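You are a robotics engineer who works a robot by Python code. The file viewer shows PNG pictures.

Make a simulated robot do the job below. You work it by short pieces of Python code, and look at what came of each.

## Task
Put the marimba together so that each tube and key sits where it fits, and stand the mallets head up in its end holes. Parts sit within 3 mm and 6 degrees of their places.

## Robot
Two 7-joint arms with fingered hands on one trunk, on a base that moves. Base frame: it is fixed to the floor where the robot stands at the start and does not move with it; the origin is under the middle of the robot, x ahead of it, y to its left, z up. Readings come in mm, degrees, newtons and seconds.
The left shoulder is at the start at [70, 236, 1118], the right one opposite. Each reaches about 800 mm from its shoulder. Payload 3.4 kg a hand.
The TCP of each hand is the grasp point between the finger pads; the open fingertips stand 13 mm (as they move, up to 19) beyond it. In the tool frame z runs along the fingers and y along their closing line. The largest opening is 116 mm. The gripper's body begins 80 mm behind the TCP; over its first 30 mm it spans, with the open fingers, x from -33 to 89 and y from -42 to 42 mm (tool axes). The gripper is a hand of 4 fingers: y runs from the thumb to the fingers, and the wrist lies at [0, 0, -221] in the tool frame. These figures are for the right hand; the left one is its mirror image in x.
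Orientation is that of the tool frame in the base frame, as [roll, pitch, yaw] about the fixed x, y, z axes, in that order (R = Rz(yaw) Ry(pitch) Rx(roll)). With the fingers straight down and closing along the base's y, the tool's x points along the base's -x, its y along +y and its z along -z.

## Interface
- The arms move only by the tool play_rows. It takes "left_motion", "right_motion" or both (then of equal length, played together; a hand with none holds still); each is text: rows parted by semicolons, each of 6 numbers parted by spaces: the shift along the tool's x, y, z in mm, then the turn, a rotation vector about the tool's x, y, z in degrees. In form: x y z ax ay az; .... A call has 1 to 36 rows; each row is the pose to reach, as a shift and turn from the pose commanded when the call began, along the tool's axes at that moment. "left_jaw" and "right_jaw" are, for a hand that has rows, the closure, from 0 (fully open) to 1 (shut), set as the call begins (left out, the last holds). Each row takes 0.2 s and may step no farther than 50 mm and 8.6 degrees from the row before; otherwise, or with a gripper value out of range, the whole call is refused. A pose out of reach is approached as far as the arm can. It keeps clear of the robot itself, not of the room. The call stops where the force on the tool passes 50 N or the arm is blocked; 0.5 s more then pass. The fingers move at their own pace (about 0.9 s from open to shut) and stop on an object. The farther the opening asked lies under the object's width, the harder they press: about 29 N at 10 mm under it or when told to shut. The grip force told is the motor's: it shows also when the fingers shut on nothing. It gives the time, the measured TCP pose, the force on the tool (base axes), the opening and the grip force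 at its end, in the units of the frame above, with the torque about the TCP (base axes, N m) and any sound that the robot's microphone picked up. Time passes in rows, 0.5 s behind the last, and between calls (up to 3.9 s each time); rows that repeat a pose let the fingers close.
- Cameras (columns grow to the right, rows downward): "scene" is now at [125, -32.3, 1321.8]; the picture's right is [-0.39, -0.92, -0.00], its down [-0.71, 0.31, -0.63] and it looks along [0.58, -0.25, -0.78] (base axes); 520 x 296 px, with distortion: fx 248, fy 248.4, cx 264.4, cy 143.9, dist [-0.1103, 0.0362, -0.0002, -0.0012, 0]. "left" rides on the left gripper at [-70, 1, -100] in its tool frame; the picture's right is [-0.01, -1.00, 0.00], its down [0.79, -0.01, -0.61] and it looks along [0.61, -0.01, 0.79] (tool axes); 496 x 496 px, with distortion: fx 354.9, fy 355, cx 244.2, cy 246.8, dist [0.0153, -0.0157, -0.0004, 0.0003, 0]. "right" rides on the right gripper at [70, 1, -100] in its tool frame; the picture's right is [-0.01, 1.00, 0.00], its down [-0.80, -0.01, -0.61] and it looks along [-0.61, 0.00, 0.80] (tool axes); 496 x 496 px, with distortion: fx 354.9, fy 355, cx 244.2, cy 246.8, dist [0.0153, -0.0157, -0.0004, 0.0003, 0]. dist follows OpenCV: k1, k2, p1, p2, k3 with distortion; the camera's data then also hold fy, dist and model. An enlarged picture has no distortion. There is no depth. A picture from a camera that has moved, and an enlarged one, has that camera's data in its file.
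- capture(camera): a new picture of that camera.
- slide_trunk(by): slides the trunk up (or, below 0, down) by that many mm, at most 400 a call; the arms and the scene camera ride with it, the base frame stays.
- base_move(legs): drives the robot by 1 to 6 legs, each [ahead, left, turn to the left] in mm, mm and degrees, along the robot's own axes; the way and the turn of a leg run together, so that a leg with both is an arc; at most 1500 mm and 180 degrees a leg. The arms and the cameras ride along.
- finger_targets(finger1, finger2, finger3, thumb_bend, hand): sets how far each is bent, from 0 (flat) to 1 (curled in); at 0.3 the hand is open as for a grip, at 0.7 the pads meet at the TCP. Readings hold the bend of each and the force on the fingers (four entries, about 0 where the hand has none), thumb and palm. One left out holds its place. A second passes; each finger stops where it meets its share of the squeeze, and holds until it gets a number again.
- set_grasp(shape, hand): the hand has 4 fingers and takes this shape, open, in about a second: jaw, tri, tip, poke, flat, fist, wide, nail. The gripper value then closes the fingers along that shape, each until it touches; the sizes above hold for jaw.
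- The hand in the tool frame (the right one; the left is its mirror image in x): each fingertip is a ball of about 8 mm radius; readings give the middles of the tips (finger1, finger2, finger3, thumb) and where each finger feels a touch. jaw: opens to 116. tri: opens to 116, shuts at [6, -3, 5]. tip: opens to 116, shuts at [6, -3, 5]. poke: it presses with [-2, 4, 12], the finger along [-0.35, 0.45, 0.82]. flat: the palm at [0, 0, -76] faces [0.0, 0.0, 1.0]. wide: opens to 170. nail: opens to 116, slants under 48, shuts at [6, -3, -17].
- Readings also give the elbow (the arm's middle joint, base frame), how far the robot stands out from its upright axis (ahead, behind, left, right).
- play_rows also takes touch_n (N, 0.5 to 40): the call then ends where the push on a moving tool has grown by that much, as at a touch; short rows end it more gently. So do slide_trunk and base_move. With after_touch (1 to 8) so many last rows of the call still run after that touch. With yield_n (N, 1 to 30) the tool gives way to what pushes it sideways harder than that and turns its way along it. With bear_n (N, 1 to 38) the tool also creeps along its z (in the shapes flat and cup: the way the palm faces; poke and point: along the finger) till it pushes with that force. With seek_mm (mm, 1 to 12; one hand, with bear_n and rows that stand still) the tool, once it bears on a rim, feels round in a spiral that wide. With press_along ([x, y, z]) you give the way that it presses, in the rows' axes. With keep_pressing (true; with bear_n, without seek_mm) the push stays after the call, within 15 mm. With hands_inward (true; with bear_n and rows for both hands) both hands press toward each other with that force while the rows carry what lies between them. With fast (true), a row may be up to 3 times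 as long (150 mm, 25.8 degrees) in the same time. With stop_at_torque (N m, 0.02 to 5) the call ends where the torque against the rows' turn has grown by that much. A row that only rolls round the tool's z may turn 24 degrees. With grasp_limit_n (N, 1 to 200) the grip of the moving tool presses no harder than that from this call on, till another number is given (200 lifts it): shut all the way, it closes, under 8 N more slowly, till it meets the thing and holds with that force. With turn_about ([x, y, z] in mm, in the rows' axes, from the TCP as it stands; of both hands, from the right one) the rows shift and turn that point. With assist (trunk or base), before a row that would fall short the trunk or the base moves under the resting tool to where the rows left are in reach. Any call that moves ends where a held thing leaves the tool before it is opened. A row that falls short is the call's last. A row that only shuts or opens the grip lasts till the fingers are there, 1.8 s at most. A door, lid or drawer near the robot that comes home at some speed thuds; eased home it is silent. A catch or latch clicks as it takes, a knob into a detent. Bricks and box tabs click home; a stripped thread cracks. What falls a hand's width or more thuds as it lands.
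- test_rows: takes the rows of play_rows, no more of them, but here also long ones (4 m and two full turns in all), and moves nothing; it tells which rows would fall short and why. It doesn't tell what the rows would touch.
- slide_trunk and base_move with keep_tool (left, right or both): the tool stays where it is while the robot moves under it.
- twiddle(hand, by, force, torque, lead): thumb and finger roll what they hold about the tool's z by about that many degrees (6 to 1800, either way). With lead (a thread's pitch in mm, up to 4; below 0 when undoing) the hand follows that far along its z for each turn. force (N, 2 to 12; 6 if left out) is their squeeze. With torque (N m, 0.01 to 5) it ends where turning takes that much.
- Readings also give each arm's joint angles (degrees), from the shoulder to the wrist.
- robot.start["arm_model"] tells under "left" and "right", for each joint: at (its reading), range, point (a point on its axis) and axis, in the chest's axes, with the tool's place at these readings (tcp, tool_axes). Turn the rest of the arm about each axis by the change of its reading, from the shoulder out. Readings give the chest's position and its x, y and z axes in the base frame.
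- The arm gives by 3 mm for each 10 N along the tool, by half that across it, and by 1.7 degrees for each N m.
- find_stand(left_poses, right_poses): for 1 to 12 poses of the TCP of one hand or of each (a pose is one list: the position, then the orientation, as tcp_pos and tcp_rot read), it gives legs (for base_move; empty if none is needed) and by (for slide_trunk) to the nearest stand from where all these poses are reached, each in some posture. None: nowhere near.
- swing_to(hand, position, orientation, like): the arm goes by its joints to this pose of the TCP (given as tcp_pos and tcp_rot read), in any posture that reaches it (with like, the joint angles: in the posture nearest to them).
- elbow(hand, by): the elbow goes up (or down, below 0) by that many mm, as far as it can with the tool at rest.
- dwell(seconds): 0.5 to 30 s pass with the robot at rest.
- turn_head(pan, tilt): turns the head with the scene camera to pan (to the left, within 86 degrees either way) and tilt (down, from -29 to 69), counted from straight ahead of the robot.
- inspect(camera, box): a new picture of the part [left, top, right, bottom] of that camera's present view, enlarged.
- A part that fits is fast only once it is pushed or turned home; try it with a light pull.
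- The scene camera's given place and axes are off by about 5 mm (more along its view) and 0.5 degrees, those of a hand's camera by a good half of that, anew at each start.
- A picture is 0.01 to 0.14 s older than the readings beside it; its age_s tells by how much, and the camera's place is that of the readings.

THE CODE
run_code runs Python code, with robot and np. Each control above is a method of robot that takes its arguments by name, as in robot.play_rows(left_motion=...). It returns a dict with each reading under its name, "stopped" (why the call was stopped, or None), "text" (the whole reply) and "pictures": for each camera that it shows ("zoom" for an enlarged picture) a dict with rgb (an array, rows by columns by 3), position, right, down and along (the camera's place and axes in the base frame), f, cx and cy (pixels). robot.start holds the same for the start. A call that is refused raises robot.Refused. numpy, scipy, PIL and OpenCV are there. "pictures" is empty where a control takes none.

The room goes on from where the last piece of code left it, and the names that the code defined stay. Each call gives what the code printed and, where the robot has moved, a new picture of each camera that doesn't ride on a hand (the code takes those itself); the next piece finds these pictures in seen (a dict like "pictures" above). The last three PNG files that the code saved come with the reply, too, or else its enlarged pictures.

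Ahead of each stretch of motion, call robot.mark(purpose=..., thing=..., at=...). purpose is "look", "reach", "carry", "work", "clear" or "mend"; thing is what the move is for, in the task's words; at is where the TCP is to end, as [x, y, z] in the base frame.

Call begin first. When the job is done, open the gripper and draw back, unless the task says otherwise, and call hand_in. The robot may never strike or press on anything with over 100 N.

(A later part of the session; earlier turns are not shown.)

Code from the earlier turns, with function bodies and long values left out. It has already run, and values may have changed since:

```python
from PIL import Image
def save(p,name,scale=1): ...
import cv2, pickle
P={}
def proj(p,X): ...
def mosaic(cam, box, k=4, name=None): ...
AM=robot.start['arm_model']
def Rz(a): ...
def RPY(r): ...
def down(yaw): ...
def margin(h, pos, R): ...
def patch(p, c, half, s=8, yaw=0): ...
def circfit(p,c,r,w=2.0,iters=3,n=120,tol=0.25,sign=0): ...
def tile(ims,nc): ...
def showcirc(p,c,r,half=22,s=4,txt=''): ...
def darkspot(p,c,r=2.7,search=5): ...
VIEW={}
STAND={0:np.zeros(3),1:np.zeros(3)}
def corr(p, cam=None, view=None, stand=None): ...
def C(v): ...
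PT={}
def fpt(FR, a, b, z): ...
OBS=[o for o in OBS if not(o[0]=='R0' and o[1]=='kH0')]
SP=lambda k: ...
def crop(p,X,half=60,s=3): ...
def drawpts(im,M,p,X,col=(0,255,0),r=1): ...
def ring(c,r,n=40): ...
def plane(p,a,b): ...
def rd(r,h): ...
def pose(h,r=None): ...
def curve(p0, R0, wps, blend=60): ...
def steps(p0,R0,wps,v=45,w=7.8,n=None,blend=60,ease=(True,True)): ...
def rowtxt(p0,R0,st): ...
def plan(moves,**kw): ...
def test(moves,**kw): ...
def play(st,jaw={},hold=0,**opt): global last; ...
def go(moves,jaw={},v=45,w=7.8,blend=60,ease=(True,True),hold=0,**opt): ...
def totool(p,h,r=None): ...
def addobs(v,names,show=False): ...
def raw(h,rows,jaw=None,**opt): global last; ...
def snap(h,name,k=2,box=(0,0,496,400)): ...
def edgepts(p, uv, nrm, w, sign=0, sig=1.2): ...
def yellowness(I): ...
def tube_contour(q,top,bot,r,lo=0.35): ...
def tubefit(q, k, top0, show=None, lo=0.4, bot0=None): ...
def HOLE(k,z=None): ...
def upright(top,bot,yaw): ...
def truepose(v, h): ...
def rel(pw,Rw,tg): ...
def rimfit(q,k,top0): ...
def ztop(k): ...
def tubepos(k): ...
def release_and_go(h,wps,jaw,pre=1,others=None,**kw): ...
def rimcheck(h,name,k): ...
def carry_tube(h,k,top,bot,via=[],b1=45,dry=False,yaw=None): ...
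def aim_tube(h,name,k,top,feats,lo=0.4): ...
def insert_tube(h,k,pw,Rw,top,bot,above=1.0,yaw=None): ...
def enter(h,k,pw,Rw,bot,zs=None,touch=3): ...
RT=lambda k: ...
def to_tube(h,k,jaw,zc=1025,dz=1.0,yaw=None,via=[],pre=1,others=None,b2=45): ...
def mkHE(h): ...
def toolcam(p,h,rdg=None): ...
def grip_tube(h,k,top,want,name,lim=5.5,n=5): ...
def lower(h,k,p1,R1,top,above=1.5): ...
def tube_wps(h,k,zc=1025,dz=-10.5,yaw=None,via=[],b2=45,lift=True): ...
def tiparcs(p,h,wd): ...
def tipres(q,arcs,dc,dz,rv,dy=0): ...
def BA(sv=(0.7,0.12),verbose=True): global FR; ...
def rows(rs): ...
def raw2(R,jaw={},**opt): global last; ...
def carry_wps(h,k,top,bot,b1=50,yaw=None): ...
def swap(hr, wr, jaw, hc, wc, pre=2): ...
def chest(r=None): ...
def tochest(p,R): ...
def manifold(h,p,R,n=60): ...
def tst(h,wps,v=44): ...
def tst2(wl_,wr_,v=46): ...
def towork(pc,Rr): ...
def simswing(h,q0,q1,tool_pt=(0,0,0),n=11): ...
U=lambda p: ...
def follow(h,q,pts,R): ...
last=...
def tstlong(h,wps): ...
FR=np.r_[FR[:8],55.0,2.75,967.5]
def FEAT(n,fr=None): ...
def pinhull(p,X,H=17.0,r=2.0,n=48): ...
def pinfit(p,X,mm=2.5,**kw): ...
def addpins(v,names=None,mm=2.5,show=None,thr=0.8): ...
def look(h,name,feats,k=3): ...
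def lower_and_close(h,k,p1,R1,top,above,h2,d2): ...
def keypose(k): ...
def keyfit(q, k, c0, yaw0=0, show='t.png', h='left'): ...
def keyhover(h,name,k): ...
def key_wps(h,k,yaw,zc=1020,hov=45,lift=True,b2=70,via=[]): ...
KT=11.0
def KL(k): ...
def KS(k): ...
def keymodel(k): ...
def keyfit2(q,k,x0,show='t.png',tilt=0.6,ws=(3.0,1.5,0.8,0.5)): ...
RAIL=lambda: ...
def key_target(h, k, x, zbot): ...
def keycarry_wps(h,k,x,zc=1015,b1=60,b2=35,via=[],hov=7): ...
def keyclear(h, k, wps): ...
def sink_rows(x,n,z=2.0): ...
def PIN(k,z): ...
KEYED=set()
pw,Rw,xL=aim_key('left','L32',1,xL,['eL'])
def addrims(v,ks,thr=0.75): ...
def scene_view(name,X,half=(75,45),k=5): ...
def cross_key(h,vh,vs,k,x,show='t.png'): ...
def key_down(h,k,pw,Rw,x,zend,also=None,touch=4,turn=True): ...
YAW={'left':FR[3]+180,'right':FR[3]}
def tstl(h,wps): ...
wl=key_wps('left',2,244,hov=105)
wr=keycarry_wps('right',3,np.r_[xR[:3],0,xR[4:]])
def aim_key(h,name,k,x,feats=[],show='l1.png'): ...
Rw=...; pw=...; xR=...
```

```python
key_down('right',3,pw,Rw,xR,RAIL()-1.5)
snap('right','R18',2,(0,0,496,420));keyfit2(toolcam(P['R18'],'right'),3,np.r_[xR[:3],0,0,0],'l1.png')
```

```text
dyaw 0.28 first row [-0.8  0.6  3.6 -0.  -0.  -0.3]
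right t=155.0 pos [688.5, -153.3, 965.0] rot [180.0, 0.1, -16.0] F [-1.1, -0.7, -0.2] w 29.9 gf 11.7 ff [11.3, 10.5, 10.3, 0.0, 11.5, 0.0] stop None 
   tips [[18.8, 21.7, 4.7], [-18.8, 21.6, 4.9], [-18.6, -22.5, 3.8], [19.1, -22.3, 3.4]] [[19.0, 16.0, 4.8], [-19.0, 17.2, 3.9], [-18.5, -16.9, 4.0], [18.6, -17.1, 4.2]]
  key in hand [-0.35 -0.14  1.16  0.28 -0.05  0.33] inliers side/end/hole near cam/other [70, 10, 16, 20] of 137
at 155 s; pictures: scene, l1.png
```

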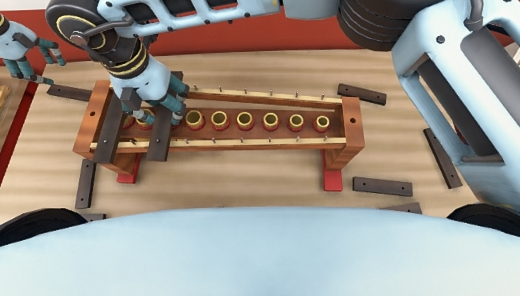

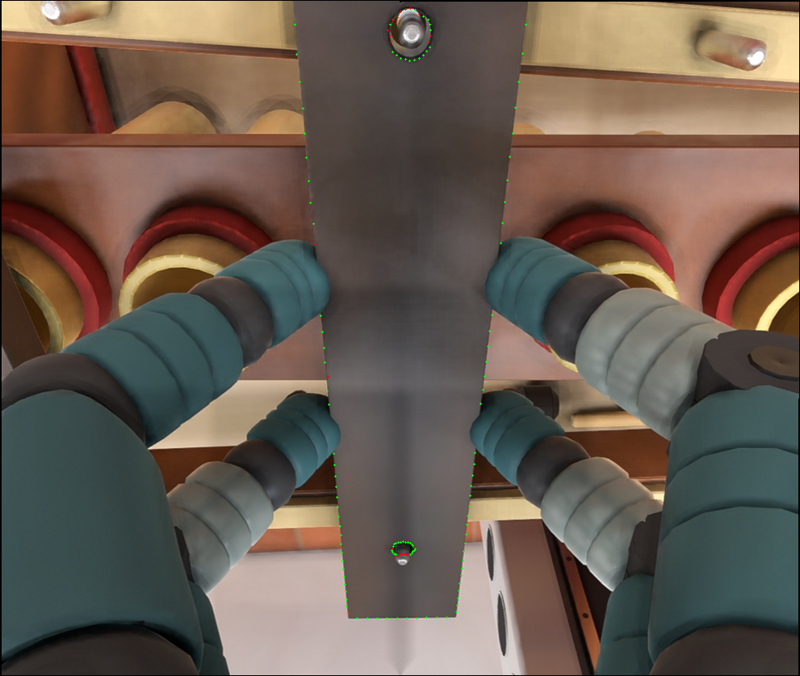

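```python
KEYED.add(3)
wr=key_wps('right',8,60,hov=105)
robot.mark(purpose='reach',thing='key 2 and key 8',at=keypose(8)[0].round().tolist())
t=test({'right':wr},v=44);print(t[0].split('\n')[0])
if t[0].startswith('every'):
    release_and_go('right',wr,0.6,pre=2,v=44)
    r=robot.slide_trunk(by=-62);last=r;print(r['left_tcp_pos'],r['right_tcp_pos'],r['stopped'],r['chest position'])
    def keyhover(h,name,k,show):
        snap(h,name,2,(0,0,496,420));pw,Rw,q=truepose(name,h);c,a=keypose(k)
        d=Rw.T@Rz(a)@[1,0,0];d=d*np.sign(d[0])
        return keyfit2(q,k,np.r_[Rw.T@(c-pw),0,0,np.degrees(np.arctan2(d[1],d[0]))],show,tilt=0.25,ws=(4,2,1,0.6))
    xL=keyhover('left','L34',2,'l0.png');xR=keyhover('right','R19',8,'l1.png')
    print(robot.test_rows(left_motion=rows(sink_rows(xL,5)),right_motion=rows(sink_rows(xR,5)))['text'].split('\n')[0])
```

```text
every row is in reach
right t=160.2 n=20 pos [ 732.1 -650.6  876.2] rot [179.9, 0.0, 60.7] err [ 0.1 -0.4 -1.3] 0.1deg F [-0.4, 0.6, -0.9] w 46.0 gf 0.1 stop None
  >> ["right joints allow a turn about the tool's z of: [300.0, -40.0]"]
[953.5, 166.5, 817.9] [732.6, -651.3, 813.6] None [312.6, -256.4, 1124.9]
  key in hand [-1.34 -0.18 45.37 -0.02  0.2   0.22] inliers side/end/hole near cam/other [83, 10, 10, 28] of 142
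  key in hand [ 1.28 -1.35 42.4   0.05 -0.78 -0.02] inliers side/end/hole near cam/other [93, 10, 21, 23] of 160
every row is in reach
at 162 s; pictures: scene, l0.png, l1.png
```

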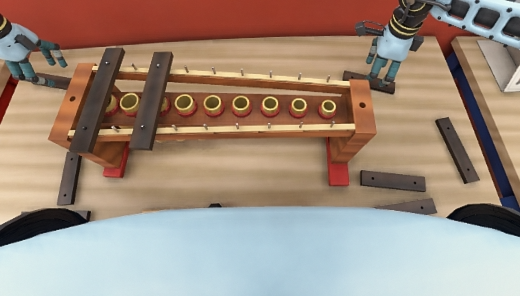

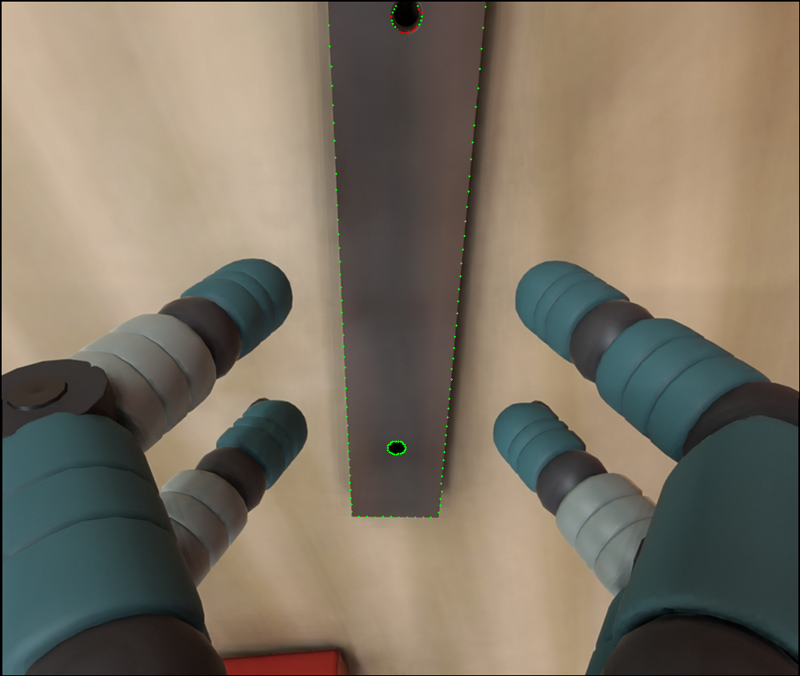

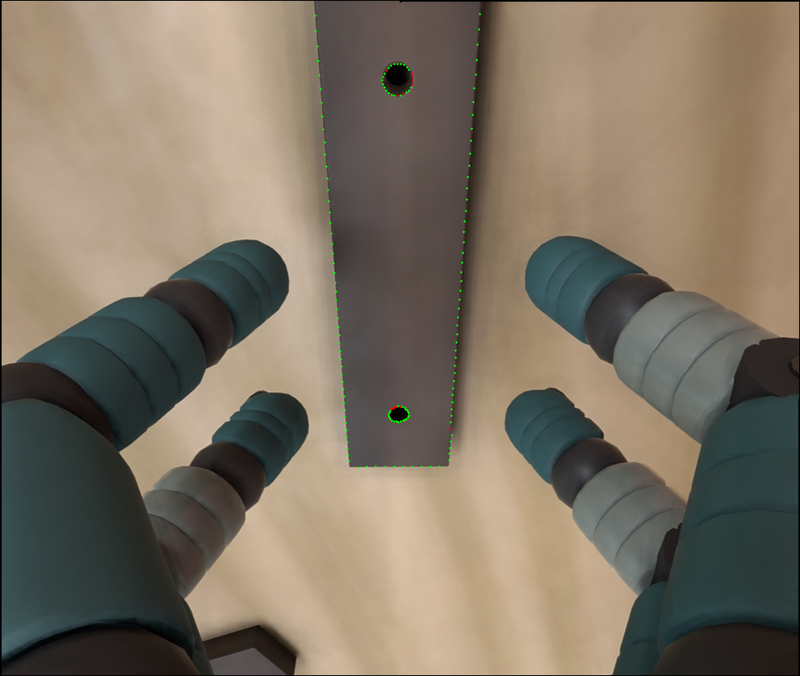

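```python
def inhand(h,name,k,x0,show=None):
    snap(h,name,2,(0,0,496,420));return keyfit2(toolcam(P[name],h),k,np.array(x0,float),show,tilt=0.2)
raw2({'left':sink_rows(xL,5,1.8),'right':sink_rows(xR,5,1.8)})
xL=inhand('left','L35',2,[0,0,2,0,0,0]);xR=inhand('right','R20',8,[0,0,2,0,0,0])
if max(abs(xL[2]-1.5),abs(xR[2]-1.5))<2.5 and max(abs(xL[1]),abs(xR[1]))<3:
    raw2({'left':[[xL[0]*0,xL[1],xL[2]-1.3]]*4,'right':[[0,xR[1],xR[2]-1.3]]*4},{'left':1,'right':1},grasp_limit_n=12)
    xL=inhand('left','L36',2,np.r_[xL[0],0,1.3,0,0,0],'l0.png');xR=inhand('right','R21',8,np.r_[xR[0],0,1.3,0,0,0],'l1.png')
    wl=keycarry_wps('left',2,np.r_[xL[:3],0,xL[4:]]);print(keyclear('left',2,wl),test({'left':wl+[(HOLE(2,968),None)]}))
```

```text
left t=163.8 pos [953.5, 168.9, 774.2] rot [180.0, -0.1, -116.0] F [-0.2, -1.1, 3.1] w 47.3 gf 0.0 ff [0.8, 0.8, 0.3, 0.1, 0.5, 0.0] stop None 
   tips [[-19.1, 31.0, 4.0], [19.1, 31.3, 4.8], [19.3, -31.0, 4.0], [-18.7, -32.1, 3.9]] [[-19.0, 35.0, 13.3], [17.8, 33.9, 12.9], [18.1, -34.5, 13.4], [-15.8, -34.0, 13.4]]
right t=163.8 pos [732.4, -648.7, 773.8] rot [179.8, -0.1, 60.7] F [0.1, 0.1, 3.5] w 46.0 gf 0.1 ff [0.8, 1.5, 0.8, 0.1, 0.0, 0.0] stop None 
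   tips [[19.2, 31.4, 5.2], [-19.3, 31.2, 4.7], [-19.3, -30.6, 4.9], [19.0, -30.6, 4.1]] [[18.3, 33.2, 14.0], [-19.7, 33.8, 13.2], [-19.2, -34.4, 14.2], None]
  key in hand [-0.11 -0.34  1.01 -0.02  0.14  0.23] inliers side/end/hole near cam/other [82, 10, 15, 19] of 150
  key in hand [-0.62 -0.63  1.74  0.02 -0.65 -0.03] inliers side/end/hole near cam/other [81, 10, 15, 15] of 164
left t=165.3 pos [954.1, 169.0, 773.3] rot [179.9, -0.1, -116.0] F [-1.0, 0.5, 2.1] w 31.8 gf 11.3 ff [11.3, 11.1, 11.2, 0.0, 10.3, 0.1] stop None 
   tips [[-18.9, 22.4, 4.2], [19.4, 21.8, 4.2], [19.1, -21.2, 4.1], [-18.3, -21.4, 4.2]] [[-19.3, 17.9, 5.2], [19.3, 17.5, 5.2], [19.7, -17.6, 5.2], [-19.3, -16.7, 4.4]]
right t=165.3 pos [732.9, -649.1, 773.5] rot [179.7, 0.0, 60.7] F [1.2, -0.1, 3.9] w 30.2 gf 11.9 ff [12.0, 12.7, 10.6, 0.1, 11.1, 0.0] stop None 
   tips [[19.0, 23.3, 5.7], [-18.4, 22.5, 5.3], [-18.6, -22.1, 3.3], [19.3, -21.8, 4.3]] [[19.9, 17.8, 5.1], [-18.7, 19.0, 6.0], [-18.3, -17.4, 5.4], [18.9, -16.3, 3.9]]
  key in hand [ 0.44 -0.19  0.85  0.03  0.08 -0.04] inliers side/end/hole near cam/other [68, 10, 16, 24] of 138
  key in hand [-0.01  0.75  1.02  0.12 -0.36 -0.  ] inliers side/end/hole near cam/other [61, 10, 19, 23] of 143
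(np.float64(974.8), 937) ('every row is in reach\nleft fingertips at the last pose, as now bent (base frame): [[726.0, -89.0, 962.0], [689.0, -78.0, 962.0], [676.0, -120.0, 962.0], [713.0, -131.0, 962.0]]', 19)
at 165 s; pictures: scene, l0.png, l1.png
```

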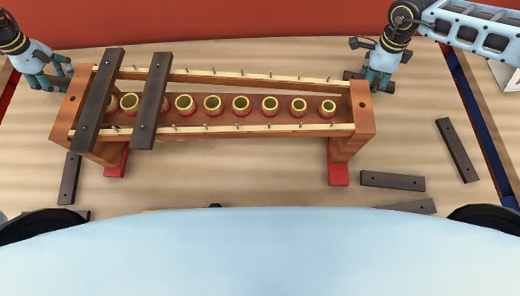

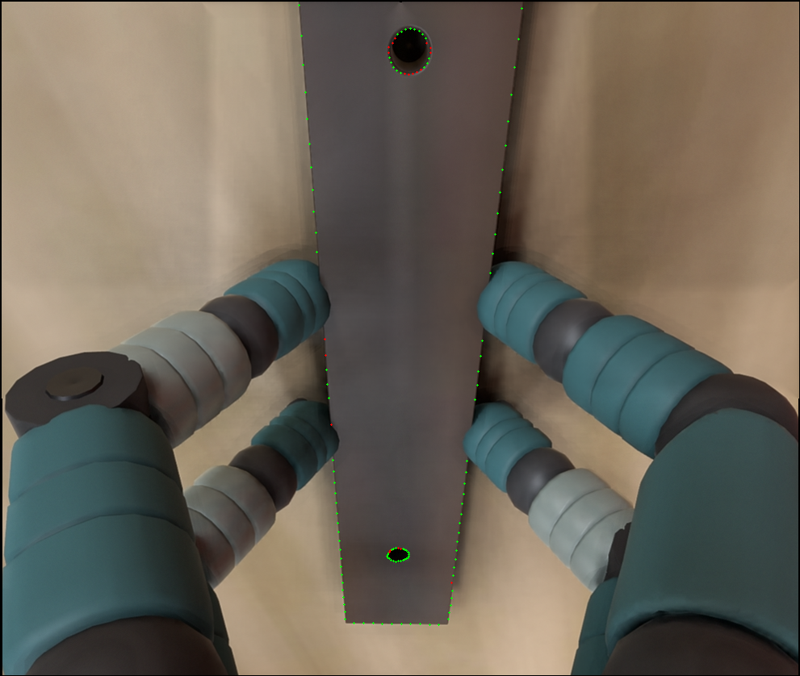

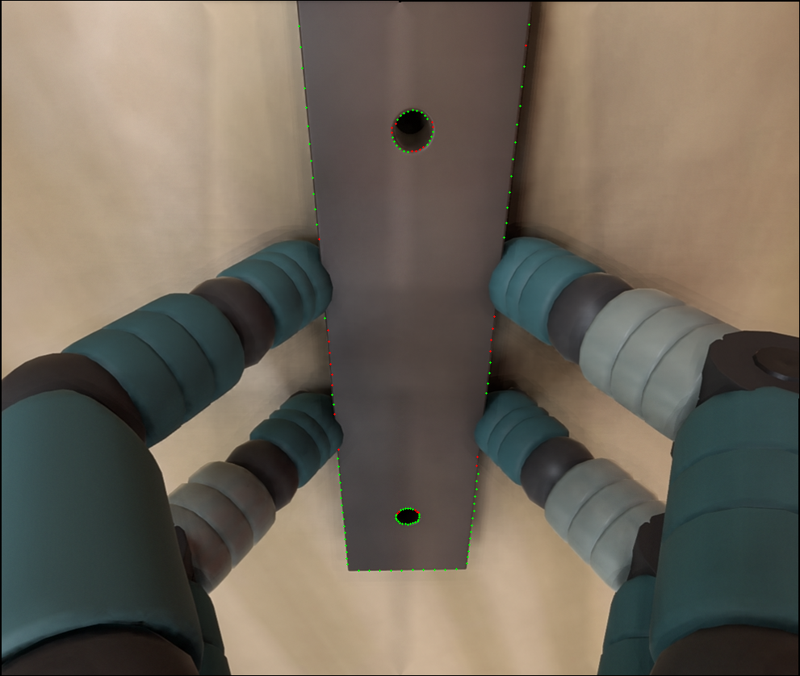

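```python
def addpins(v,names=None,mm=2.5,show=None,thr=0.8):
    p=C(v);got=[]
    for n in names or [a+str(k) for a in 'pq' for k in range(1,10)]:
        X=FEAT(n);kw={'H':6.0} if int(n[1]) in KEYED else {};f=pinfit(p,X,mm,**kw)
        if f is None: continue
        d,s,cov,sc=f;ok=cov>=(0.7 if kw else thr) and s>3.0 and np.linalg.norm(d/sc)<mm
        if show is not None:
            im,M=crop(p,X+[0,0,4],int(10*sc),max(1,int(9/sc)))
            for e in pinhull(p,X,**kw)[0]+d: cv2.circle(im,tuple(int(round(x)) for x in M@np.r_[e,1]),0,(0,255,0) if ok else (255,0,0),-1)
            im=cv2.resize(im,(170,170));cv2.putText(im,f'{v} {n} {s:.1f} {cov:.2f}',(1,11),0,.38,(255,255,255));show.append(im)
        if ok: got.append((n,d/sc,proj(p,X)+d,4 if kw else 1.5))
    if len(got)>2:
        med=np.median([g[1] for g in got],0);got=[g for g in got if np.linalg.norm(g[1]-med)<1.2]
    OBS[:]=[o for o in OBS if not(o[0]==v and o[1] in [g[0] for g in got])]
    for n,d,uv,sg in got: OBS.append((v,n,uv,sg))
    print(v,' '.join(f'{n}{d}' for n,d,uv,sg in got))
def aim_key(h,name,k,x,feats=[],show='l1.png'):
    snap(h,name,3,(0,0,496,420))
    if feats: addobs(name,feats)
    free=[j for j in range(1,10) if j!=k and j not in KEYED];sh=[]
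    addpins(name,['p'+str(j) for j in (k-2,k-1,k+1,k+2) if 1<=j<=9],mm=2.5,show=sh);addrims(name,[j for j in free if f's{j}' in PT],0.6);BA(verbose=False)
    pw,Rw,q=truepose(name,h);x=keyfit2(q,k,np.r_[x[:3],0,0,x[5]],show,tilt=0.25)
    pw,Rw=cross_key(h,name,name+'s',k,x)
    p=C(name);X=PIN(k,FR[10])[:1];im,M=crop(p,X[0],70,4);drawpts(im,M,p,X,r=3)
    Image.fromarray(tile([cv2.resize(im,(340,340))]+[cv2.resize(a,(340,340)) for a in sh],5)).save('t2.png')
    return pw,Rw,x
robot.mark(purpose='carry',thing='key 2',at=HOLE(2,968).round().tolist())
go({'left':wl},v=44)
pw,Rw,xL=aim_key('left','L37',2,xL)
```

```text
left t=170.5 n=19 pos [ 702.2 -104.9  984.5] rot [179.8, -0.1, 163.1] err [-0.7  0.2 -2.4] 0.4deg F [1.5, -1.1, -0.7] w 31.8 gf 12.3 stop None
  >> ["left joints allow a turn about the tool's z of: [140.0, -200.0]"]
L37 p1[-1.  -1.1] p3[-0.  -1.5]
L37
  key in hand [ 0.4  -0.52  0.62 -0.01 -0.02 -0.04] inliers side/end/hole near cam/other [69, 10, 20, 28] of 137
L37s p4[ 0.  -0.1] q4[0.1 0. ]
L37s
L37
  scene sees m0 [-2.9  2.8  0. ] r 2.08 q 0.37
  scene sees m1 [ 0.5 -0.3  0. ] r 3.10 q 1.00
  holes underside - pin tips [-1.1 -0.4  4.7] [-0.9  0.5  4.7] view fix [-1.1 -0.2 -0.4 -0.   0.  -0.1] triangulated [array([-0.4,  0.3,  5.1])]
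at 171 s; pictures: scene, l1.png, t.png, t2.png
```

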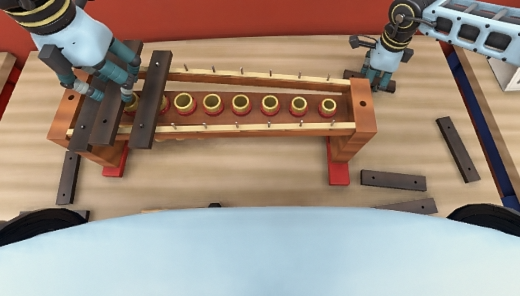

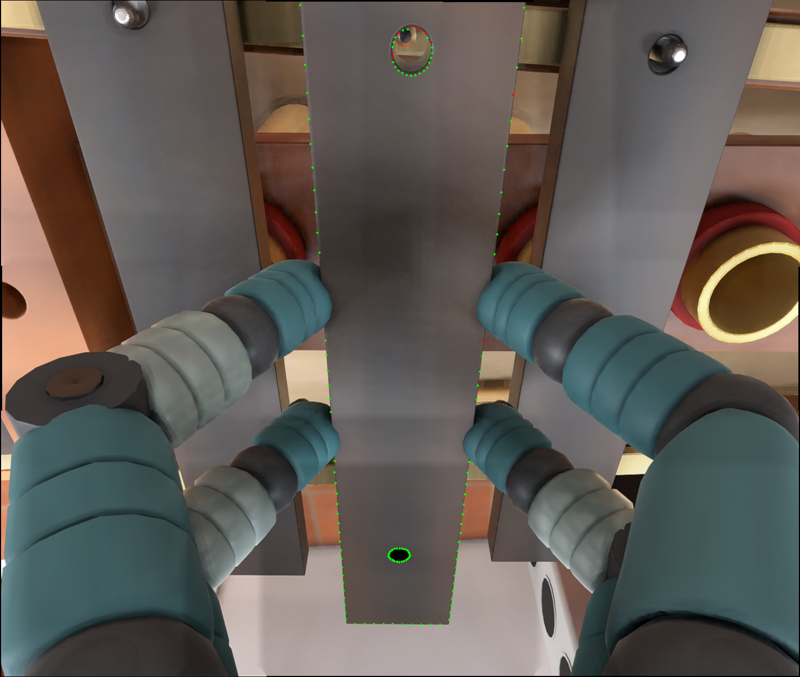

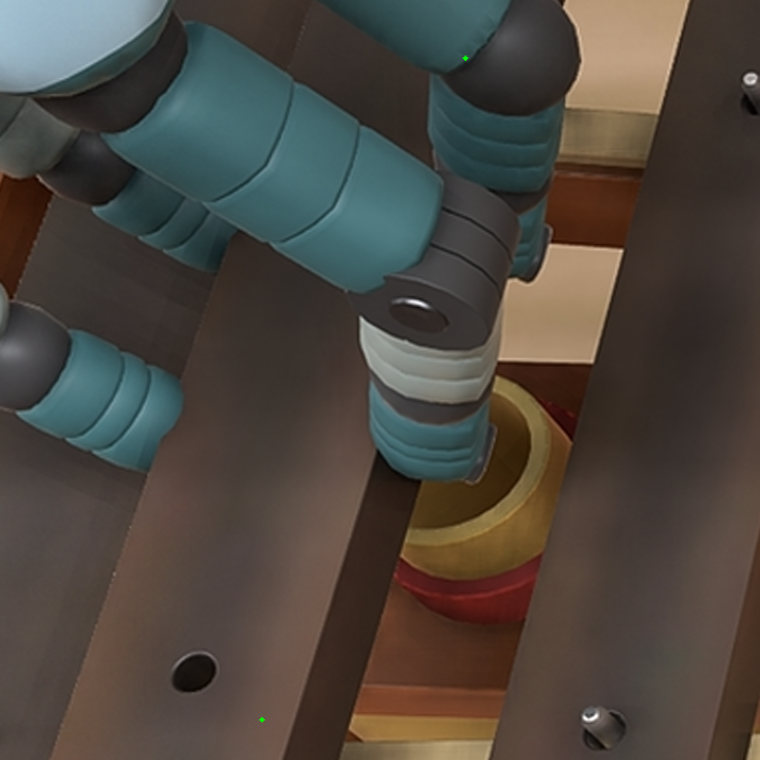

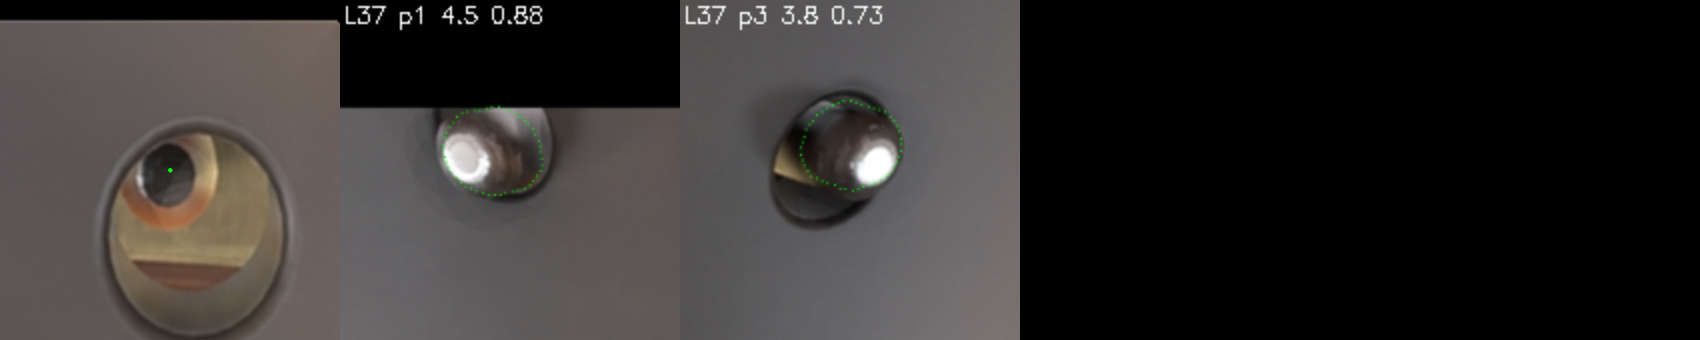

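```python
key_down('left',2,pw,Rw,xL,RAIL()+5.0)
x=inhand('left','L38',2,np.r_[xL[:3],0,0,0],'l1.png')
scene_view('t',HOLE(2,965),(45,45),4);save(P['t'],'t.png',1.5)
```

```text
dyaw 0.37 first row [-1.   0.3  0.5  0.   0.  -0.4]
left t=172.3 pos [702.3, -105.2, 968.4] rot [179.9, -0.1, 163.6] F [-0.4, -0.1, -0.6] w 31.8 gf 12.2 ff [10.0, 9.9, 9.8, 0.1, 10.0, 0.0] stop None 
   tips [[-18.9, 22.4, 4.2], [19.4, 21.8, 4.2], [19.1, -21.2, 4.1], [-18.3, -21.4, 4.2]] [[-19.0, 16.8, 4.3], [19.1, 17.2, 4.5], [18.9, -17.0, 4.2], [-19.2, -16.8, 3.6]]
  key in hand [ 0.34 -0.48  0.63  0.01 -0.07 -0.05] inliers side/end/hole near cam/other [62, 10, 20, 26] of 135
at 172 s; pictures: scene, l1.png, t.png
```

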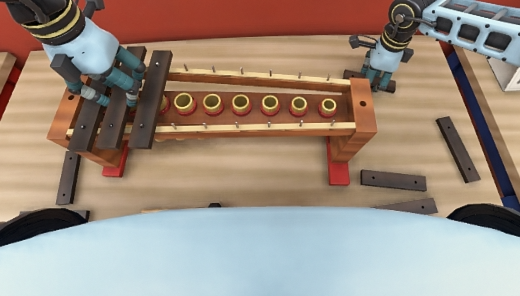

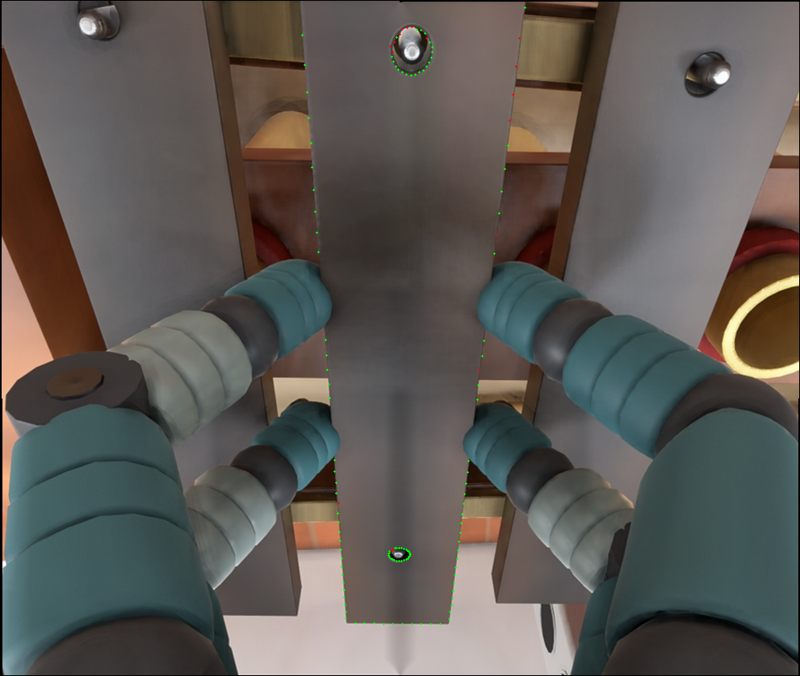

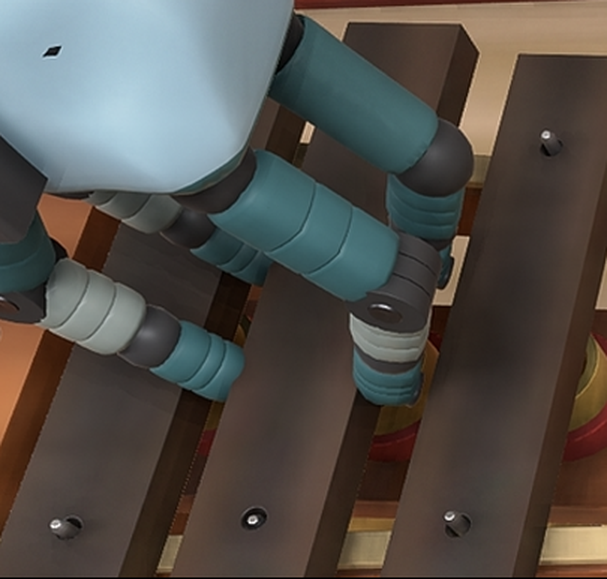

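```python
KEYED.add(2)
p0,R0=pose('left');cB,aB=keypose(9)
wl=[((p0[0],p0[1],1020),R0,25),((cB[0]+137,cB[1]-29,1000),down(aB))]
wr=keycarry_wps('right',8,np.r_[xR[:3],0,xR[4:]]);print(keyclear('right',8,wr),tstl('right',wr+[(HOLE(8,963),None)]))
robot.mark(purpose='carry',thing='key 8',at=HOLE(8,963).round().tolist())
if swap('left',wl,0.68,'right',wr):
    print(last['left_joint angles'],last['right_joint angles'])
    pw,Rw,xR=aim_key('right','R22',8,xR)
```

```text
(np.float64(974.7), 890) every row is in reach
n 18 least distance 518 every row is in reach
left t=177.0 n=18 pos [ 802.   106.9 1000.2] rot [179.9, 0.0, 171.2] err [-0.2  0.8  0.2] 0.1deg F [1.3, 0.0, 0.6] w 38.6 gf 0.0 stop None
right t=177.0 n=18 pos [ 616.4 -392.4  987.3] rot [179.8, 0.0, -16.5] err [-0.7 -0.3  0.2] 0.4deg F [-0.1, 1.3, -1.8] w 30.2 gf 11.8 stop None
  >> ["left joints allow a turn about the tool's z of: [100.0, -240.0]", "right joints allow a turn about the tool's z of: [210.0, -170.0]"]
[95.3, 89.8, -78.4, 102.6, -86.5, 106.3, -71.5] [114.1, 32.8, -95.6, 123.4, -69.2, 85.5, 1.2]
R22 p7[-0.7 -0.3] p9[-1.3 -0.7]
R22
  key in hand [ 0.27  0.71  0.92  0.51 -0.4   0.02] inliers side/end/hole near cam/other [71, 10, 19, 28] of 144
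R22s p5[0. 0.] p6[0.  0.1] q6[0.1 0. ] q7[0.1 0. ] q9[ 0.1 -0. ]
R22s s6[-0.3 -0.1] s7[ 0.1 -0.6] s9[-1.3 -0.6]
R22 s6[ 0.2 -0.2] s7[ 0.5 -0.1]
  scene sees m0 [-3.5  2.7  0. ] r 1.80 q 0.58
  scene sees m1 [ 0.1 -0.   0. ] r 3.13 q 1.00
  holes underside - pin tips [-1.   0.2  7.1] [-0.9  0.4  7.7] view fix [-0.4 -0.6  0.9 -0.1  0.  -0.1] triangulated [array([-0.8,  0.3,  7.8])]
at 177 s; pictures: scene, l1.png, t.png, t2.png
```

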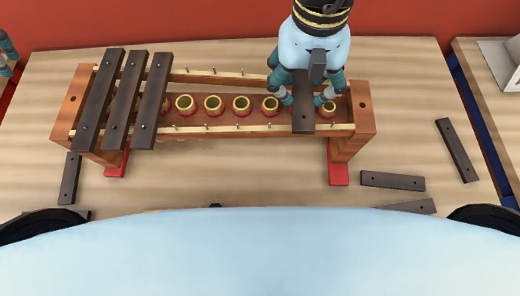

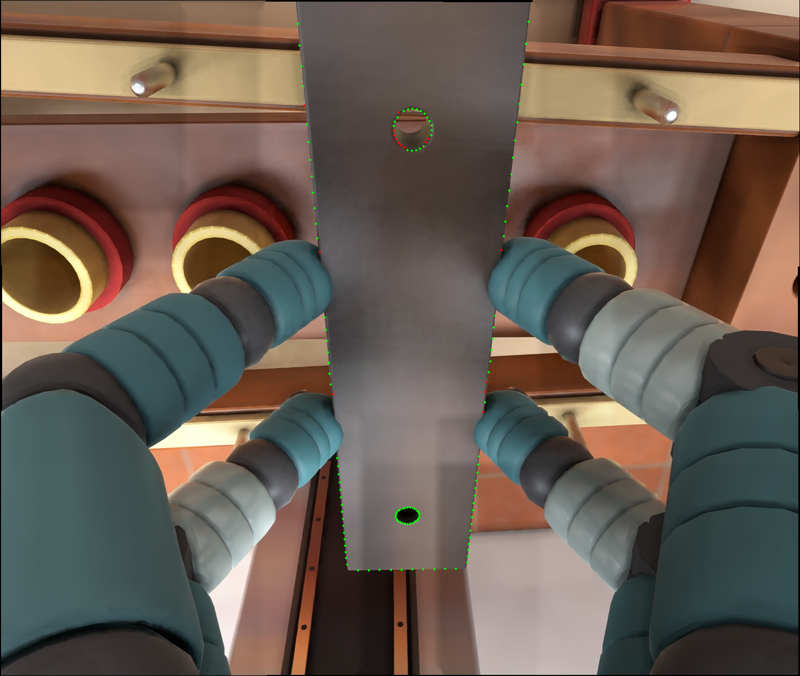

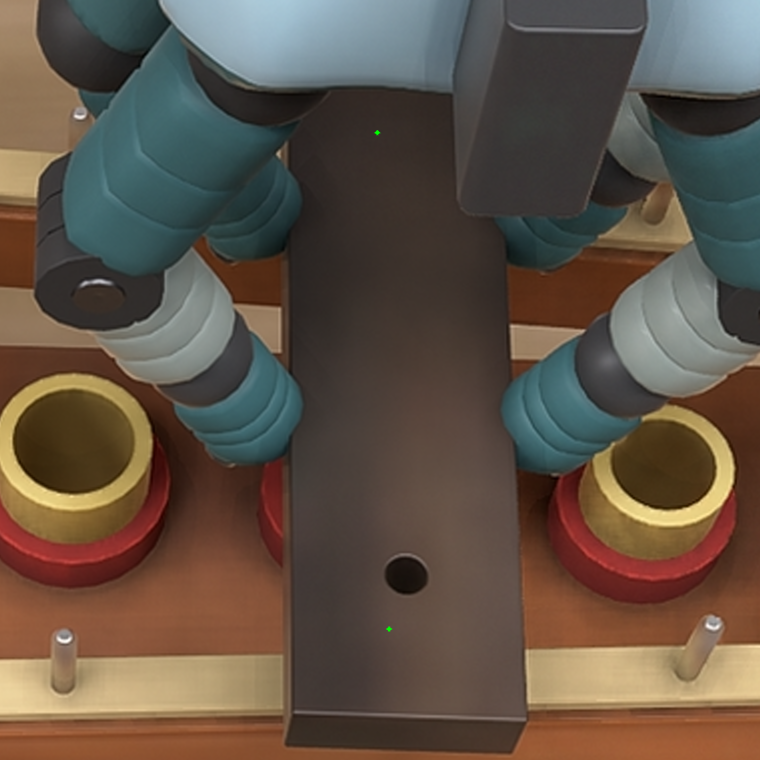

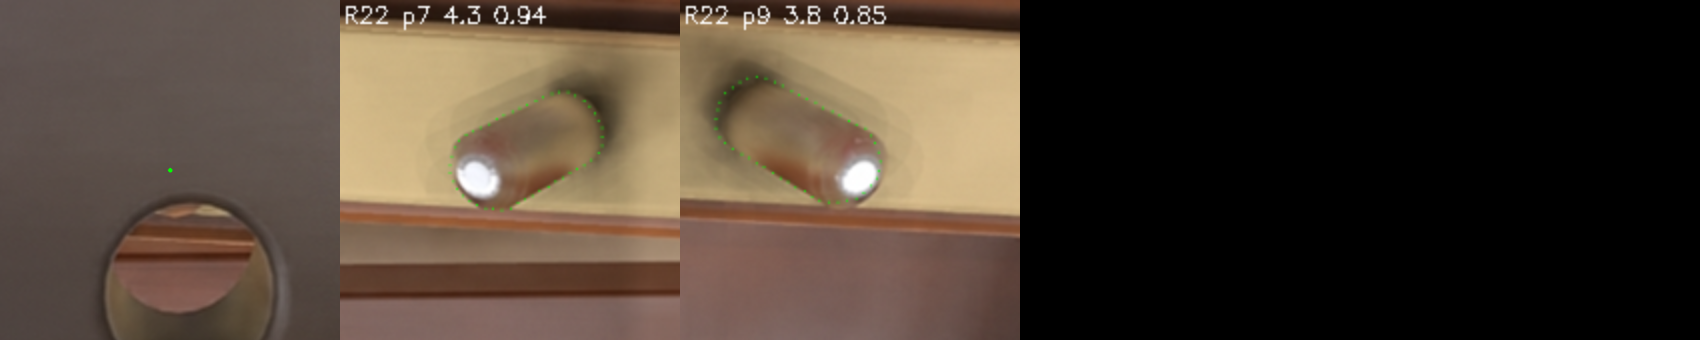

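```python
key_down('right',8,pw,Rw,xR,RAIL()-1.5)
x=inhand('right','R23',8,np.r_[xR[:3],0,0,0],'l1.png')
# the stand for the near parts
def evalpose(h,p,R,b,hd,zs):
    Rb=Rz(hd);pc=Rb.T@(np.array(p,float)-np.r_[b,zs]);d=np.linalg.norm(pc-221*(Rb.T@R)[:,2]-np.array(AM[h]['point'][1]));return f'{d:.0f}/{margin(h,pc,Rb.T@R)}'
seeds={'left':[[100,60,-90,110,-80,90,-30],[90,20,-80,110,-80,90,0],[60,80,-50,110,-80,100,-90]],'right':[[100,60,-90,110,-80,90,-30],[90,20,-80,110,-80,90,0],[60,80,-50,110,-80,100,60]]}
b0=np.array(last['robot x, y, heading'][:2]);hd=last['robot x, y, heading'][2]
for back,left in ((140,0),(150,15),(130,15)):
    b=b0+(Rz(hd)@[-back,left,0])[:2];out=[]
    for h,k,y in (('left',9,171),('left',6,78),('left',6,258),('right',5,-3),('right',7,68),('right',7,248),('right',4,82),('right',4,262)):
        c,a=keypose(k);out.append(f'{k}({y}) '+evalpose(h,c,down(y),b,hd,1180)+' up '+evalpose(h,(c[0],c[1],1015),down(y),b,hd,1180)+' seat '+evalpose(h,HOLE(k,965),down(YAW[h]),b,hd,1180))
    print(back,left,*out,sep='\n   ')
```

```text
dyaw 0.13 first row [ 1.  -0.   3.4  0.   0.   0. ]
right t=179.2 pos [617.3, -390.6, 962.7] rot [179.8, 0.0, -16.5] F [-1.1, -0.1, -1.1] w 30.3 gf 11.9 ff [12.1, 10.8, 10.9, 0.0, 12.2, 0.1] stop stopped in row 7 (right hand): the force on the tool changed by as much as was asked; the commanded pose now lies on the row's line, as far along as the tool got 
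   tips [[19.1, 23.5, 3.8], [-19.1, 22.8, 4.4], [-18.6, -22.1, 3.3], [19.3, -21.8, 4.3]] [[19.0, 17.2, 4.1], [-19.3, 17.0, 4.6], [-18.4, -16.9, 3.9], [18.9, -17.2, 4.1]]
  >> ["stopped in row 7 (right hand): the force on the tool changed by as much as was asked; the commanded pose now lies on the row's line, as far along as the tool got"]
  key in hand [ 0.2   0.64  0.79  0.49 -0.41  0.02] inliers side/end/hole near cam/other [66, 10, 13, 22] of 142
140
   0
   9(171) 438/15 up 401/15 seat 531/8
   6(78) 379/8 up 335/2 seat 454/15
   6(258) 379/15 up 335/15 seat 454/15
   5(-3) 489/15 up 455/15 seat 525/15
   7(68) 365/15 up 318/15 seat 466/15
   7(248) 365/15 up 318/15 seat 466/15
   4(82) 308/15 up 251/2 seat 559/2
   4(262) 308/15 up 251/2 seat 559/2
150
   15
   9(171) 438/15 up 401/15 seat 548/8
   6(78) 376/15 up 332/8 seat 470/15
   6(258) 376/15 up 332/15 seat 470/15
   5(-3) 504/15 up 472/15 seat 524/15
   7(68) 376/15 up 331/15 seat 467/15
   7(248) 376/15 up 331/15 seat 467/15
   4(82) 319/15 up 264/2 seat 557/2
   4(262) 319/15 up 264/2 seat 557/2
130
   15
   9(171) 423/15 up 384/15 seat 533/8
   6(78) 364/15 up 318/2 seat 452/15
   6(258) 364/15 up 318/15 seat 452/15
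   5(-3) 489/15 up 455/15 seat 508/15
   7(68) 359/15 up 312/15 seat 450/15
   7(248) 359/15 up 312/15 seat 450/15
   4(82) 303/15 up 245/2 seat 542/8
   4(262) 303/15 up 245/2 seat 542/8
at 179 s; pictures: scene, l1.png
```

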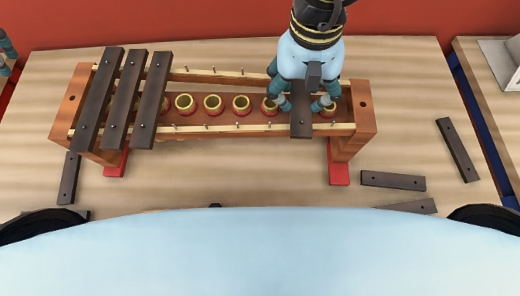

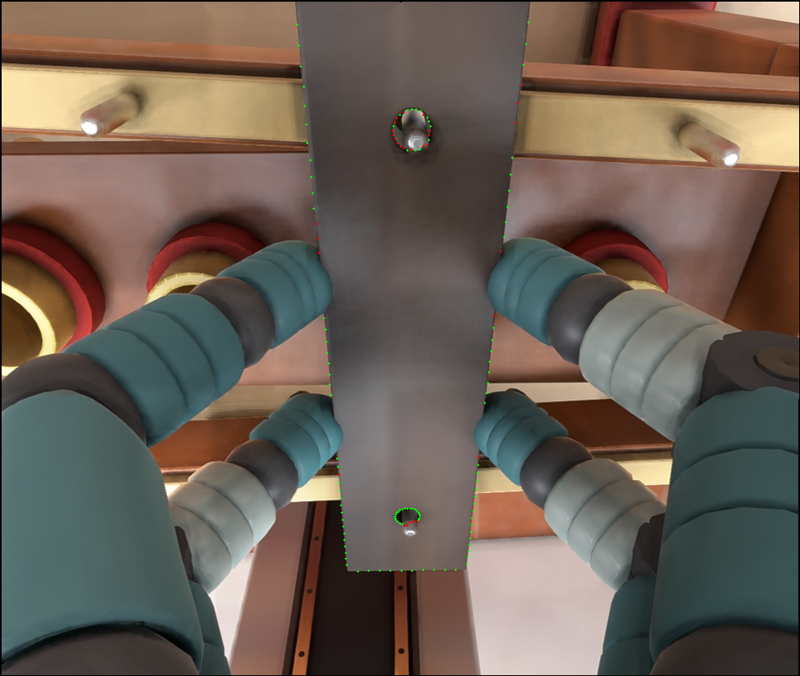

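```python
KEYED.add(8)
sh=Rz(hd)@[-130,15,0];cD,aD=keypose(5);p0,R0=pose('right')
wr=[((p0[0],p0[1],1015),R0,30),((cD[0]-sh[0],cD[1]-sh[1]+60,1015),down(aD-180),70),((cD[0]-sh[0],cD[1]-sh[1],880),None)]
robot.mark(purpose='reach',thing='key 5 and key 9',at=cD.round().tolist())
t=test({'right':wr},v=44);print(t[0].split('\n')[0])
if t[0].startswith('every'):
    release_and_go('right',wr,0.6,pre=2,v=44)
    r=robot.base_move(legs=[[-130,15,0]]);print(r['stopped'],r['robot x, y, heading'])
    r=robot.slide_trunk(by=55);last=r;print(r['left_tcp_pos'],r['right_tcp_pos'],r['stopped'],r['chest position'])
    CUR=2;STAND[2]=np.zeros(3);Rc=Rz(last['robot x, y, heading'][2])
    s=mosaic('scene',[20,20,500,215],5,'S5');s['stand']=2;save(s,'S5.png',0.55)
```

```text
every row is in reach
right t=184.7 n=17 pos [ 618.4 -837.8  877.9] rot [-179.8, -0.3, -3.4] err [-1.1 -1.8 -2.1] 0.4deg F [-0.6, -0.8, 0.8] w 46.0 gf 0.1 stop None
  >> ["right joints allow a turn about the tool's z of: [260.0, -80.0]"]
None [186.8, -212.1, -14.3]
[681.2, 151.6, 1054.6] [496.7, -792.0, 933.2] None [188.7, -210.4, 1177.3]
at 188 s; pictures: scene, S5.png
```

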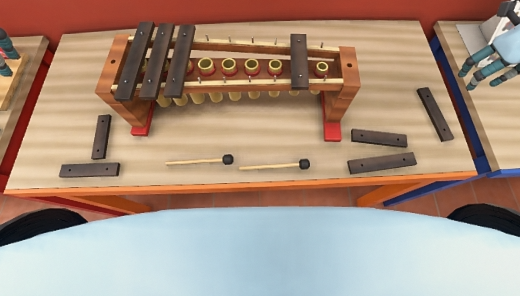

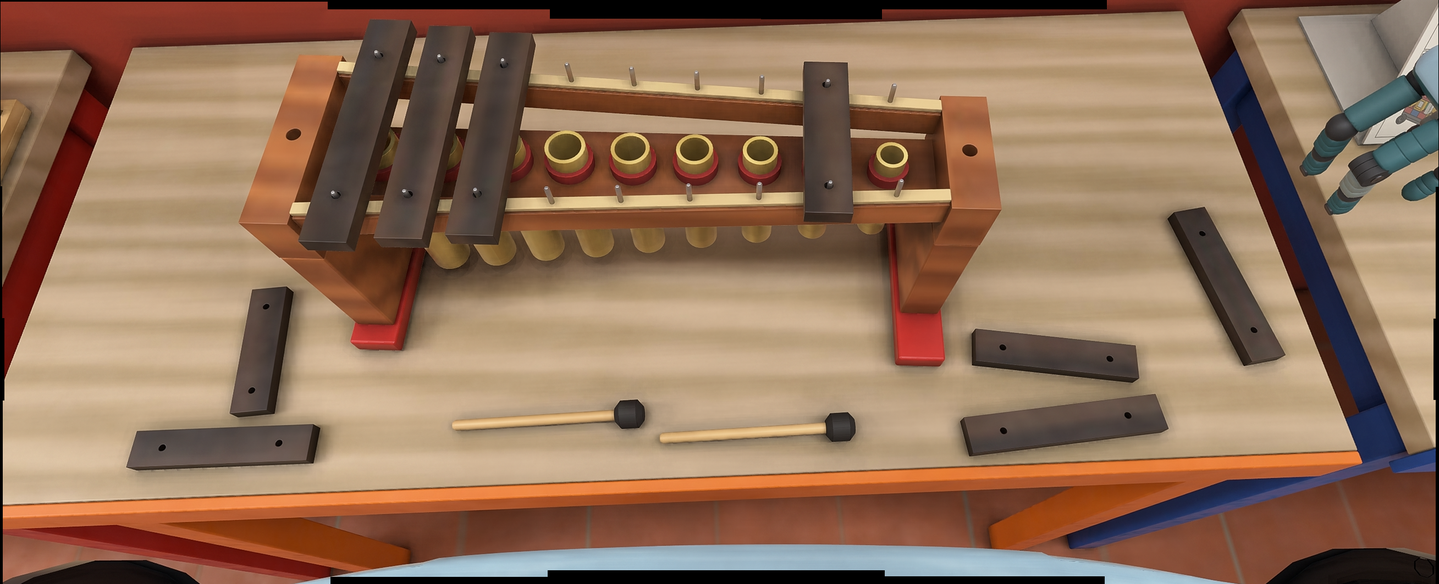

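```python
addobs('S5',['eL','eR']+['k'+a+b for a in 'ABDEF' for b in '01']);BA(verbose=False)
addpins('S5',[a+str(j) for a in 'pq' for j in (4,5,6,7,9)],mm=2);addrims('S5',[4,5,6,7,9]);BA()
print(VIEW['S5'],[ (n,PT[n]-HOLE(int(n[1]))) for n in PT if n[0]=='s'])
def near_wps(h,k,yaw,hov=45):
    c,a=keypose(k);Rk=down(yaw+((a-yaw+90)%180-90));return [(c+[0,0,hov+60],Rk,40),(c+[0,0,hov],Rk)]
wl=near_wps('left',9,171);wr=near_wps('right',5,-3)
t=test({'left':wl,'right':wr},v=42);print(t[0].split('\n')[0],t[1])
if t[0].startswith('every'):
    go({'left':wl,'right':wr},jaw={'left':0.59},v=42)
    xL=keyhover('left','L39',9,'l0.png');xR=keyhover('right','R24',5,'l1.png');print(last['left_joint angles'],last['right_joint angles'])
```

```text
S5 eL d [-0.1 -0.1  0. ] r 5.65 q 1.00 
S5 eR d [0.1 0.1 0. ] r 5.67 q 1.00 
S5 kA0 d [-0.2 -0.1  0. ] r 3.11 q 1.00 
S5 kA1 d [-0.2 -0.1  0. ] r 3.11 q 1.00 
S5 kB0 d [-0.  -0.1  0. ] r 3.08 q 1.00 
S5 kB1 d [-0. -0.  0.] r 3.06 q 1.00 
S5 kD0 d [ 0.3 -0.1  0. ] r 3.03 q 0.95 
S5 kD1 d [0.2 0.1 0. ] r 3.06 q 1.00 
S5 kE0 d [ 0.1 -0.1  0. ] r 3.09 q 1.00 
S5 kE1 d [ 0.2 -0.1  0. ] r 3.07 q 1.00 
S5 kF0 d [ 0.1 -0.1  0. ] r 3.12 q 0.95 
S5 kF1 d [ 0.1 -0.   0. ] r 3.11 q 1.00 
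S5 p4[ 0.  -0.1] p5[0.  0.1] p6[ 0.  -0.1] p7[0. 0.] p9[0. 0.] q4[-0.  0.] q5[0. 0.] q6[ 0. -0.] q7[ 0.1 -0. ] q9[ 0.  -0.1]
S5 s5[ 0.2 -0.1] s6[ 0. -0.] s7[ 0.  -0.1]
cams {'scene': array([-0.42, -0.41, -1.71,  0.15, -0.19,  0.6 ]), 'left': array([-1.35, -0.69, -6.75,  0.01,  0.12, -0.01]), 'right': array([-3.61,  0.54,  0.65, -0.19,  0.22,  0.1 ])}
frame [ 659.71 -248.89  920.74  -16.57   50.02  948.82  772.54  258.18   55.02    2.75  968.09]
stand {0: array([ 0.53, -0.14, -0.01]), 1: array([0., 0., 0.]), 2: array([-0.15,  0.  , -0.01])}
[-0.  0.  0.  0. -0. -0.] [('s2', array([-0.4,  1. , 21.8])), ('s3', array([ 0.5,  0.2, 21.7])), ('s4', array([-3.3e+11, -1.0e+11,  5.3e+11])), ('s5', array([-0.5, -0.3, 21.8])), ('s6', array([-0.1, -0.1, 22.3])), ('s7', array([ 0.4, -0.6, 22.1])), ('s9', array([-6.0e+07,  5.2e+07,  1.2e+08]))]
every row is in reach 8
left t=190.8 n=8 pos [664.1 135.1 817.1] rot [179.8, 0.0, 171.2] err [-1.1 -0.  -0.5] 0.2deg F [-0.1, -0.9, -0.9] w 47.8 gf 0.1 stop None
right t=190.8 n=8 pos [ 498.3 -789.4  817.2] rot [179.7, 0.0, -3.6] err [ 1.4  0.8 -0.3] 0.3deg F [-0.7, 0.6, -0.8] w 46.0 gf 0.0 stop None
  >> ["left joints allow a turn about the tool's z of: [100.0, -240.0]", "right joints allow a turn about the tool's z of: [260.0, -80.0]"]
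  key in hand [-0.26 -1.07 44.18 -0.05 -0.   -0.12] inliers side/end/hole near cam/other [98, 5, 26, 28] of 176
  key in hand [-0.83  0.34 45.41  0.01  0.   -0.05] inliers side/end/hole near cam/other [88, 10, 19, 28] of 151
[70.0, 88.3, -94.6, 104.4, -97.4, 66.2, -67.0] [82.7, 76.4, -105.9, 84.3, -89.7, 66.8, -92.4]
at 191 s; pictures: scene, l0.png, l1.png
```

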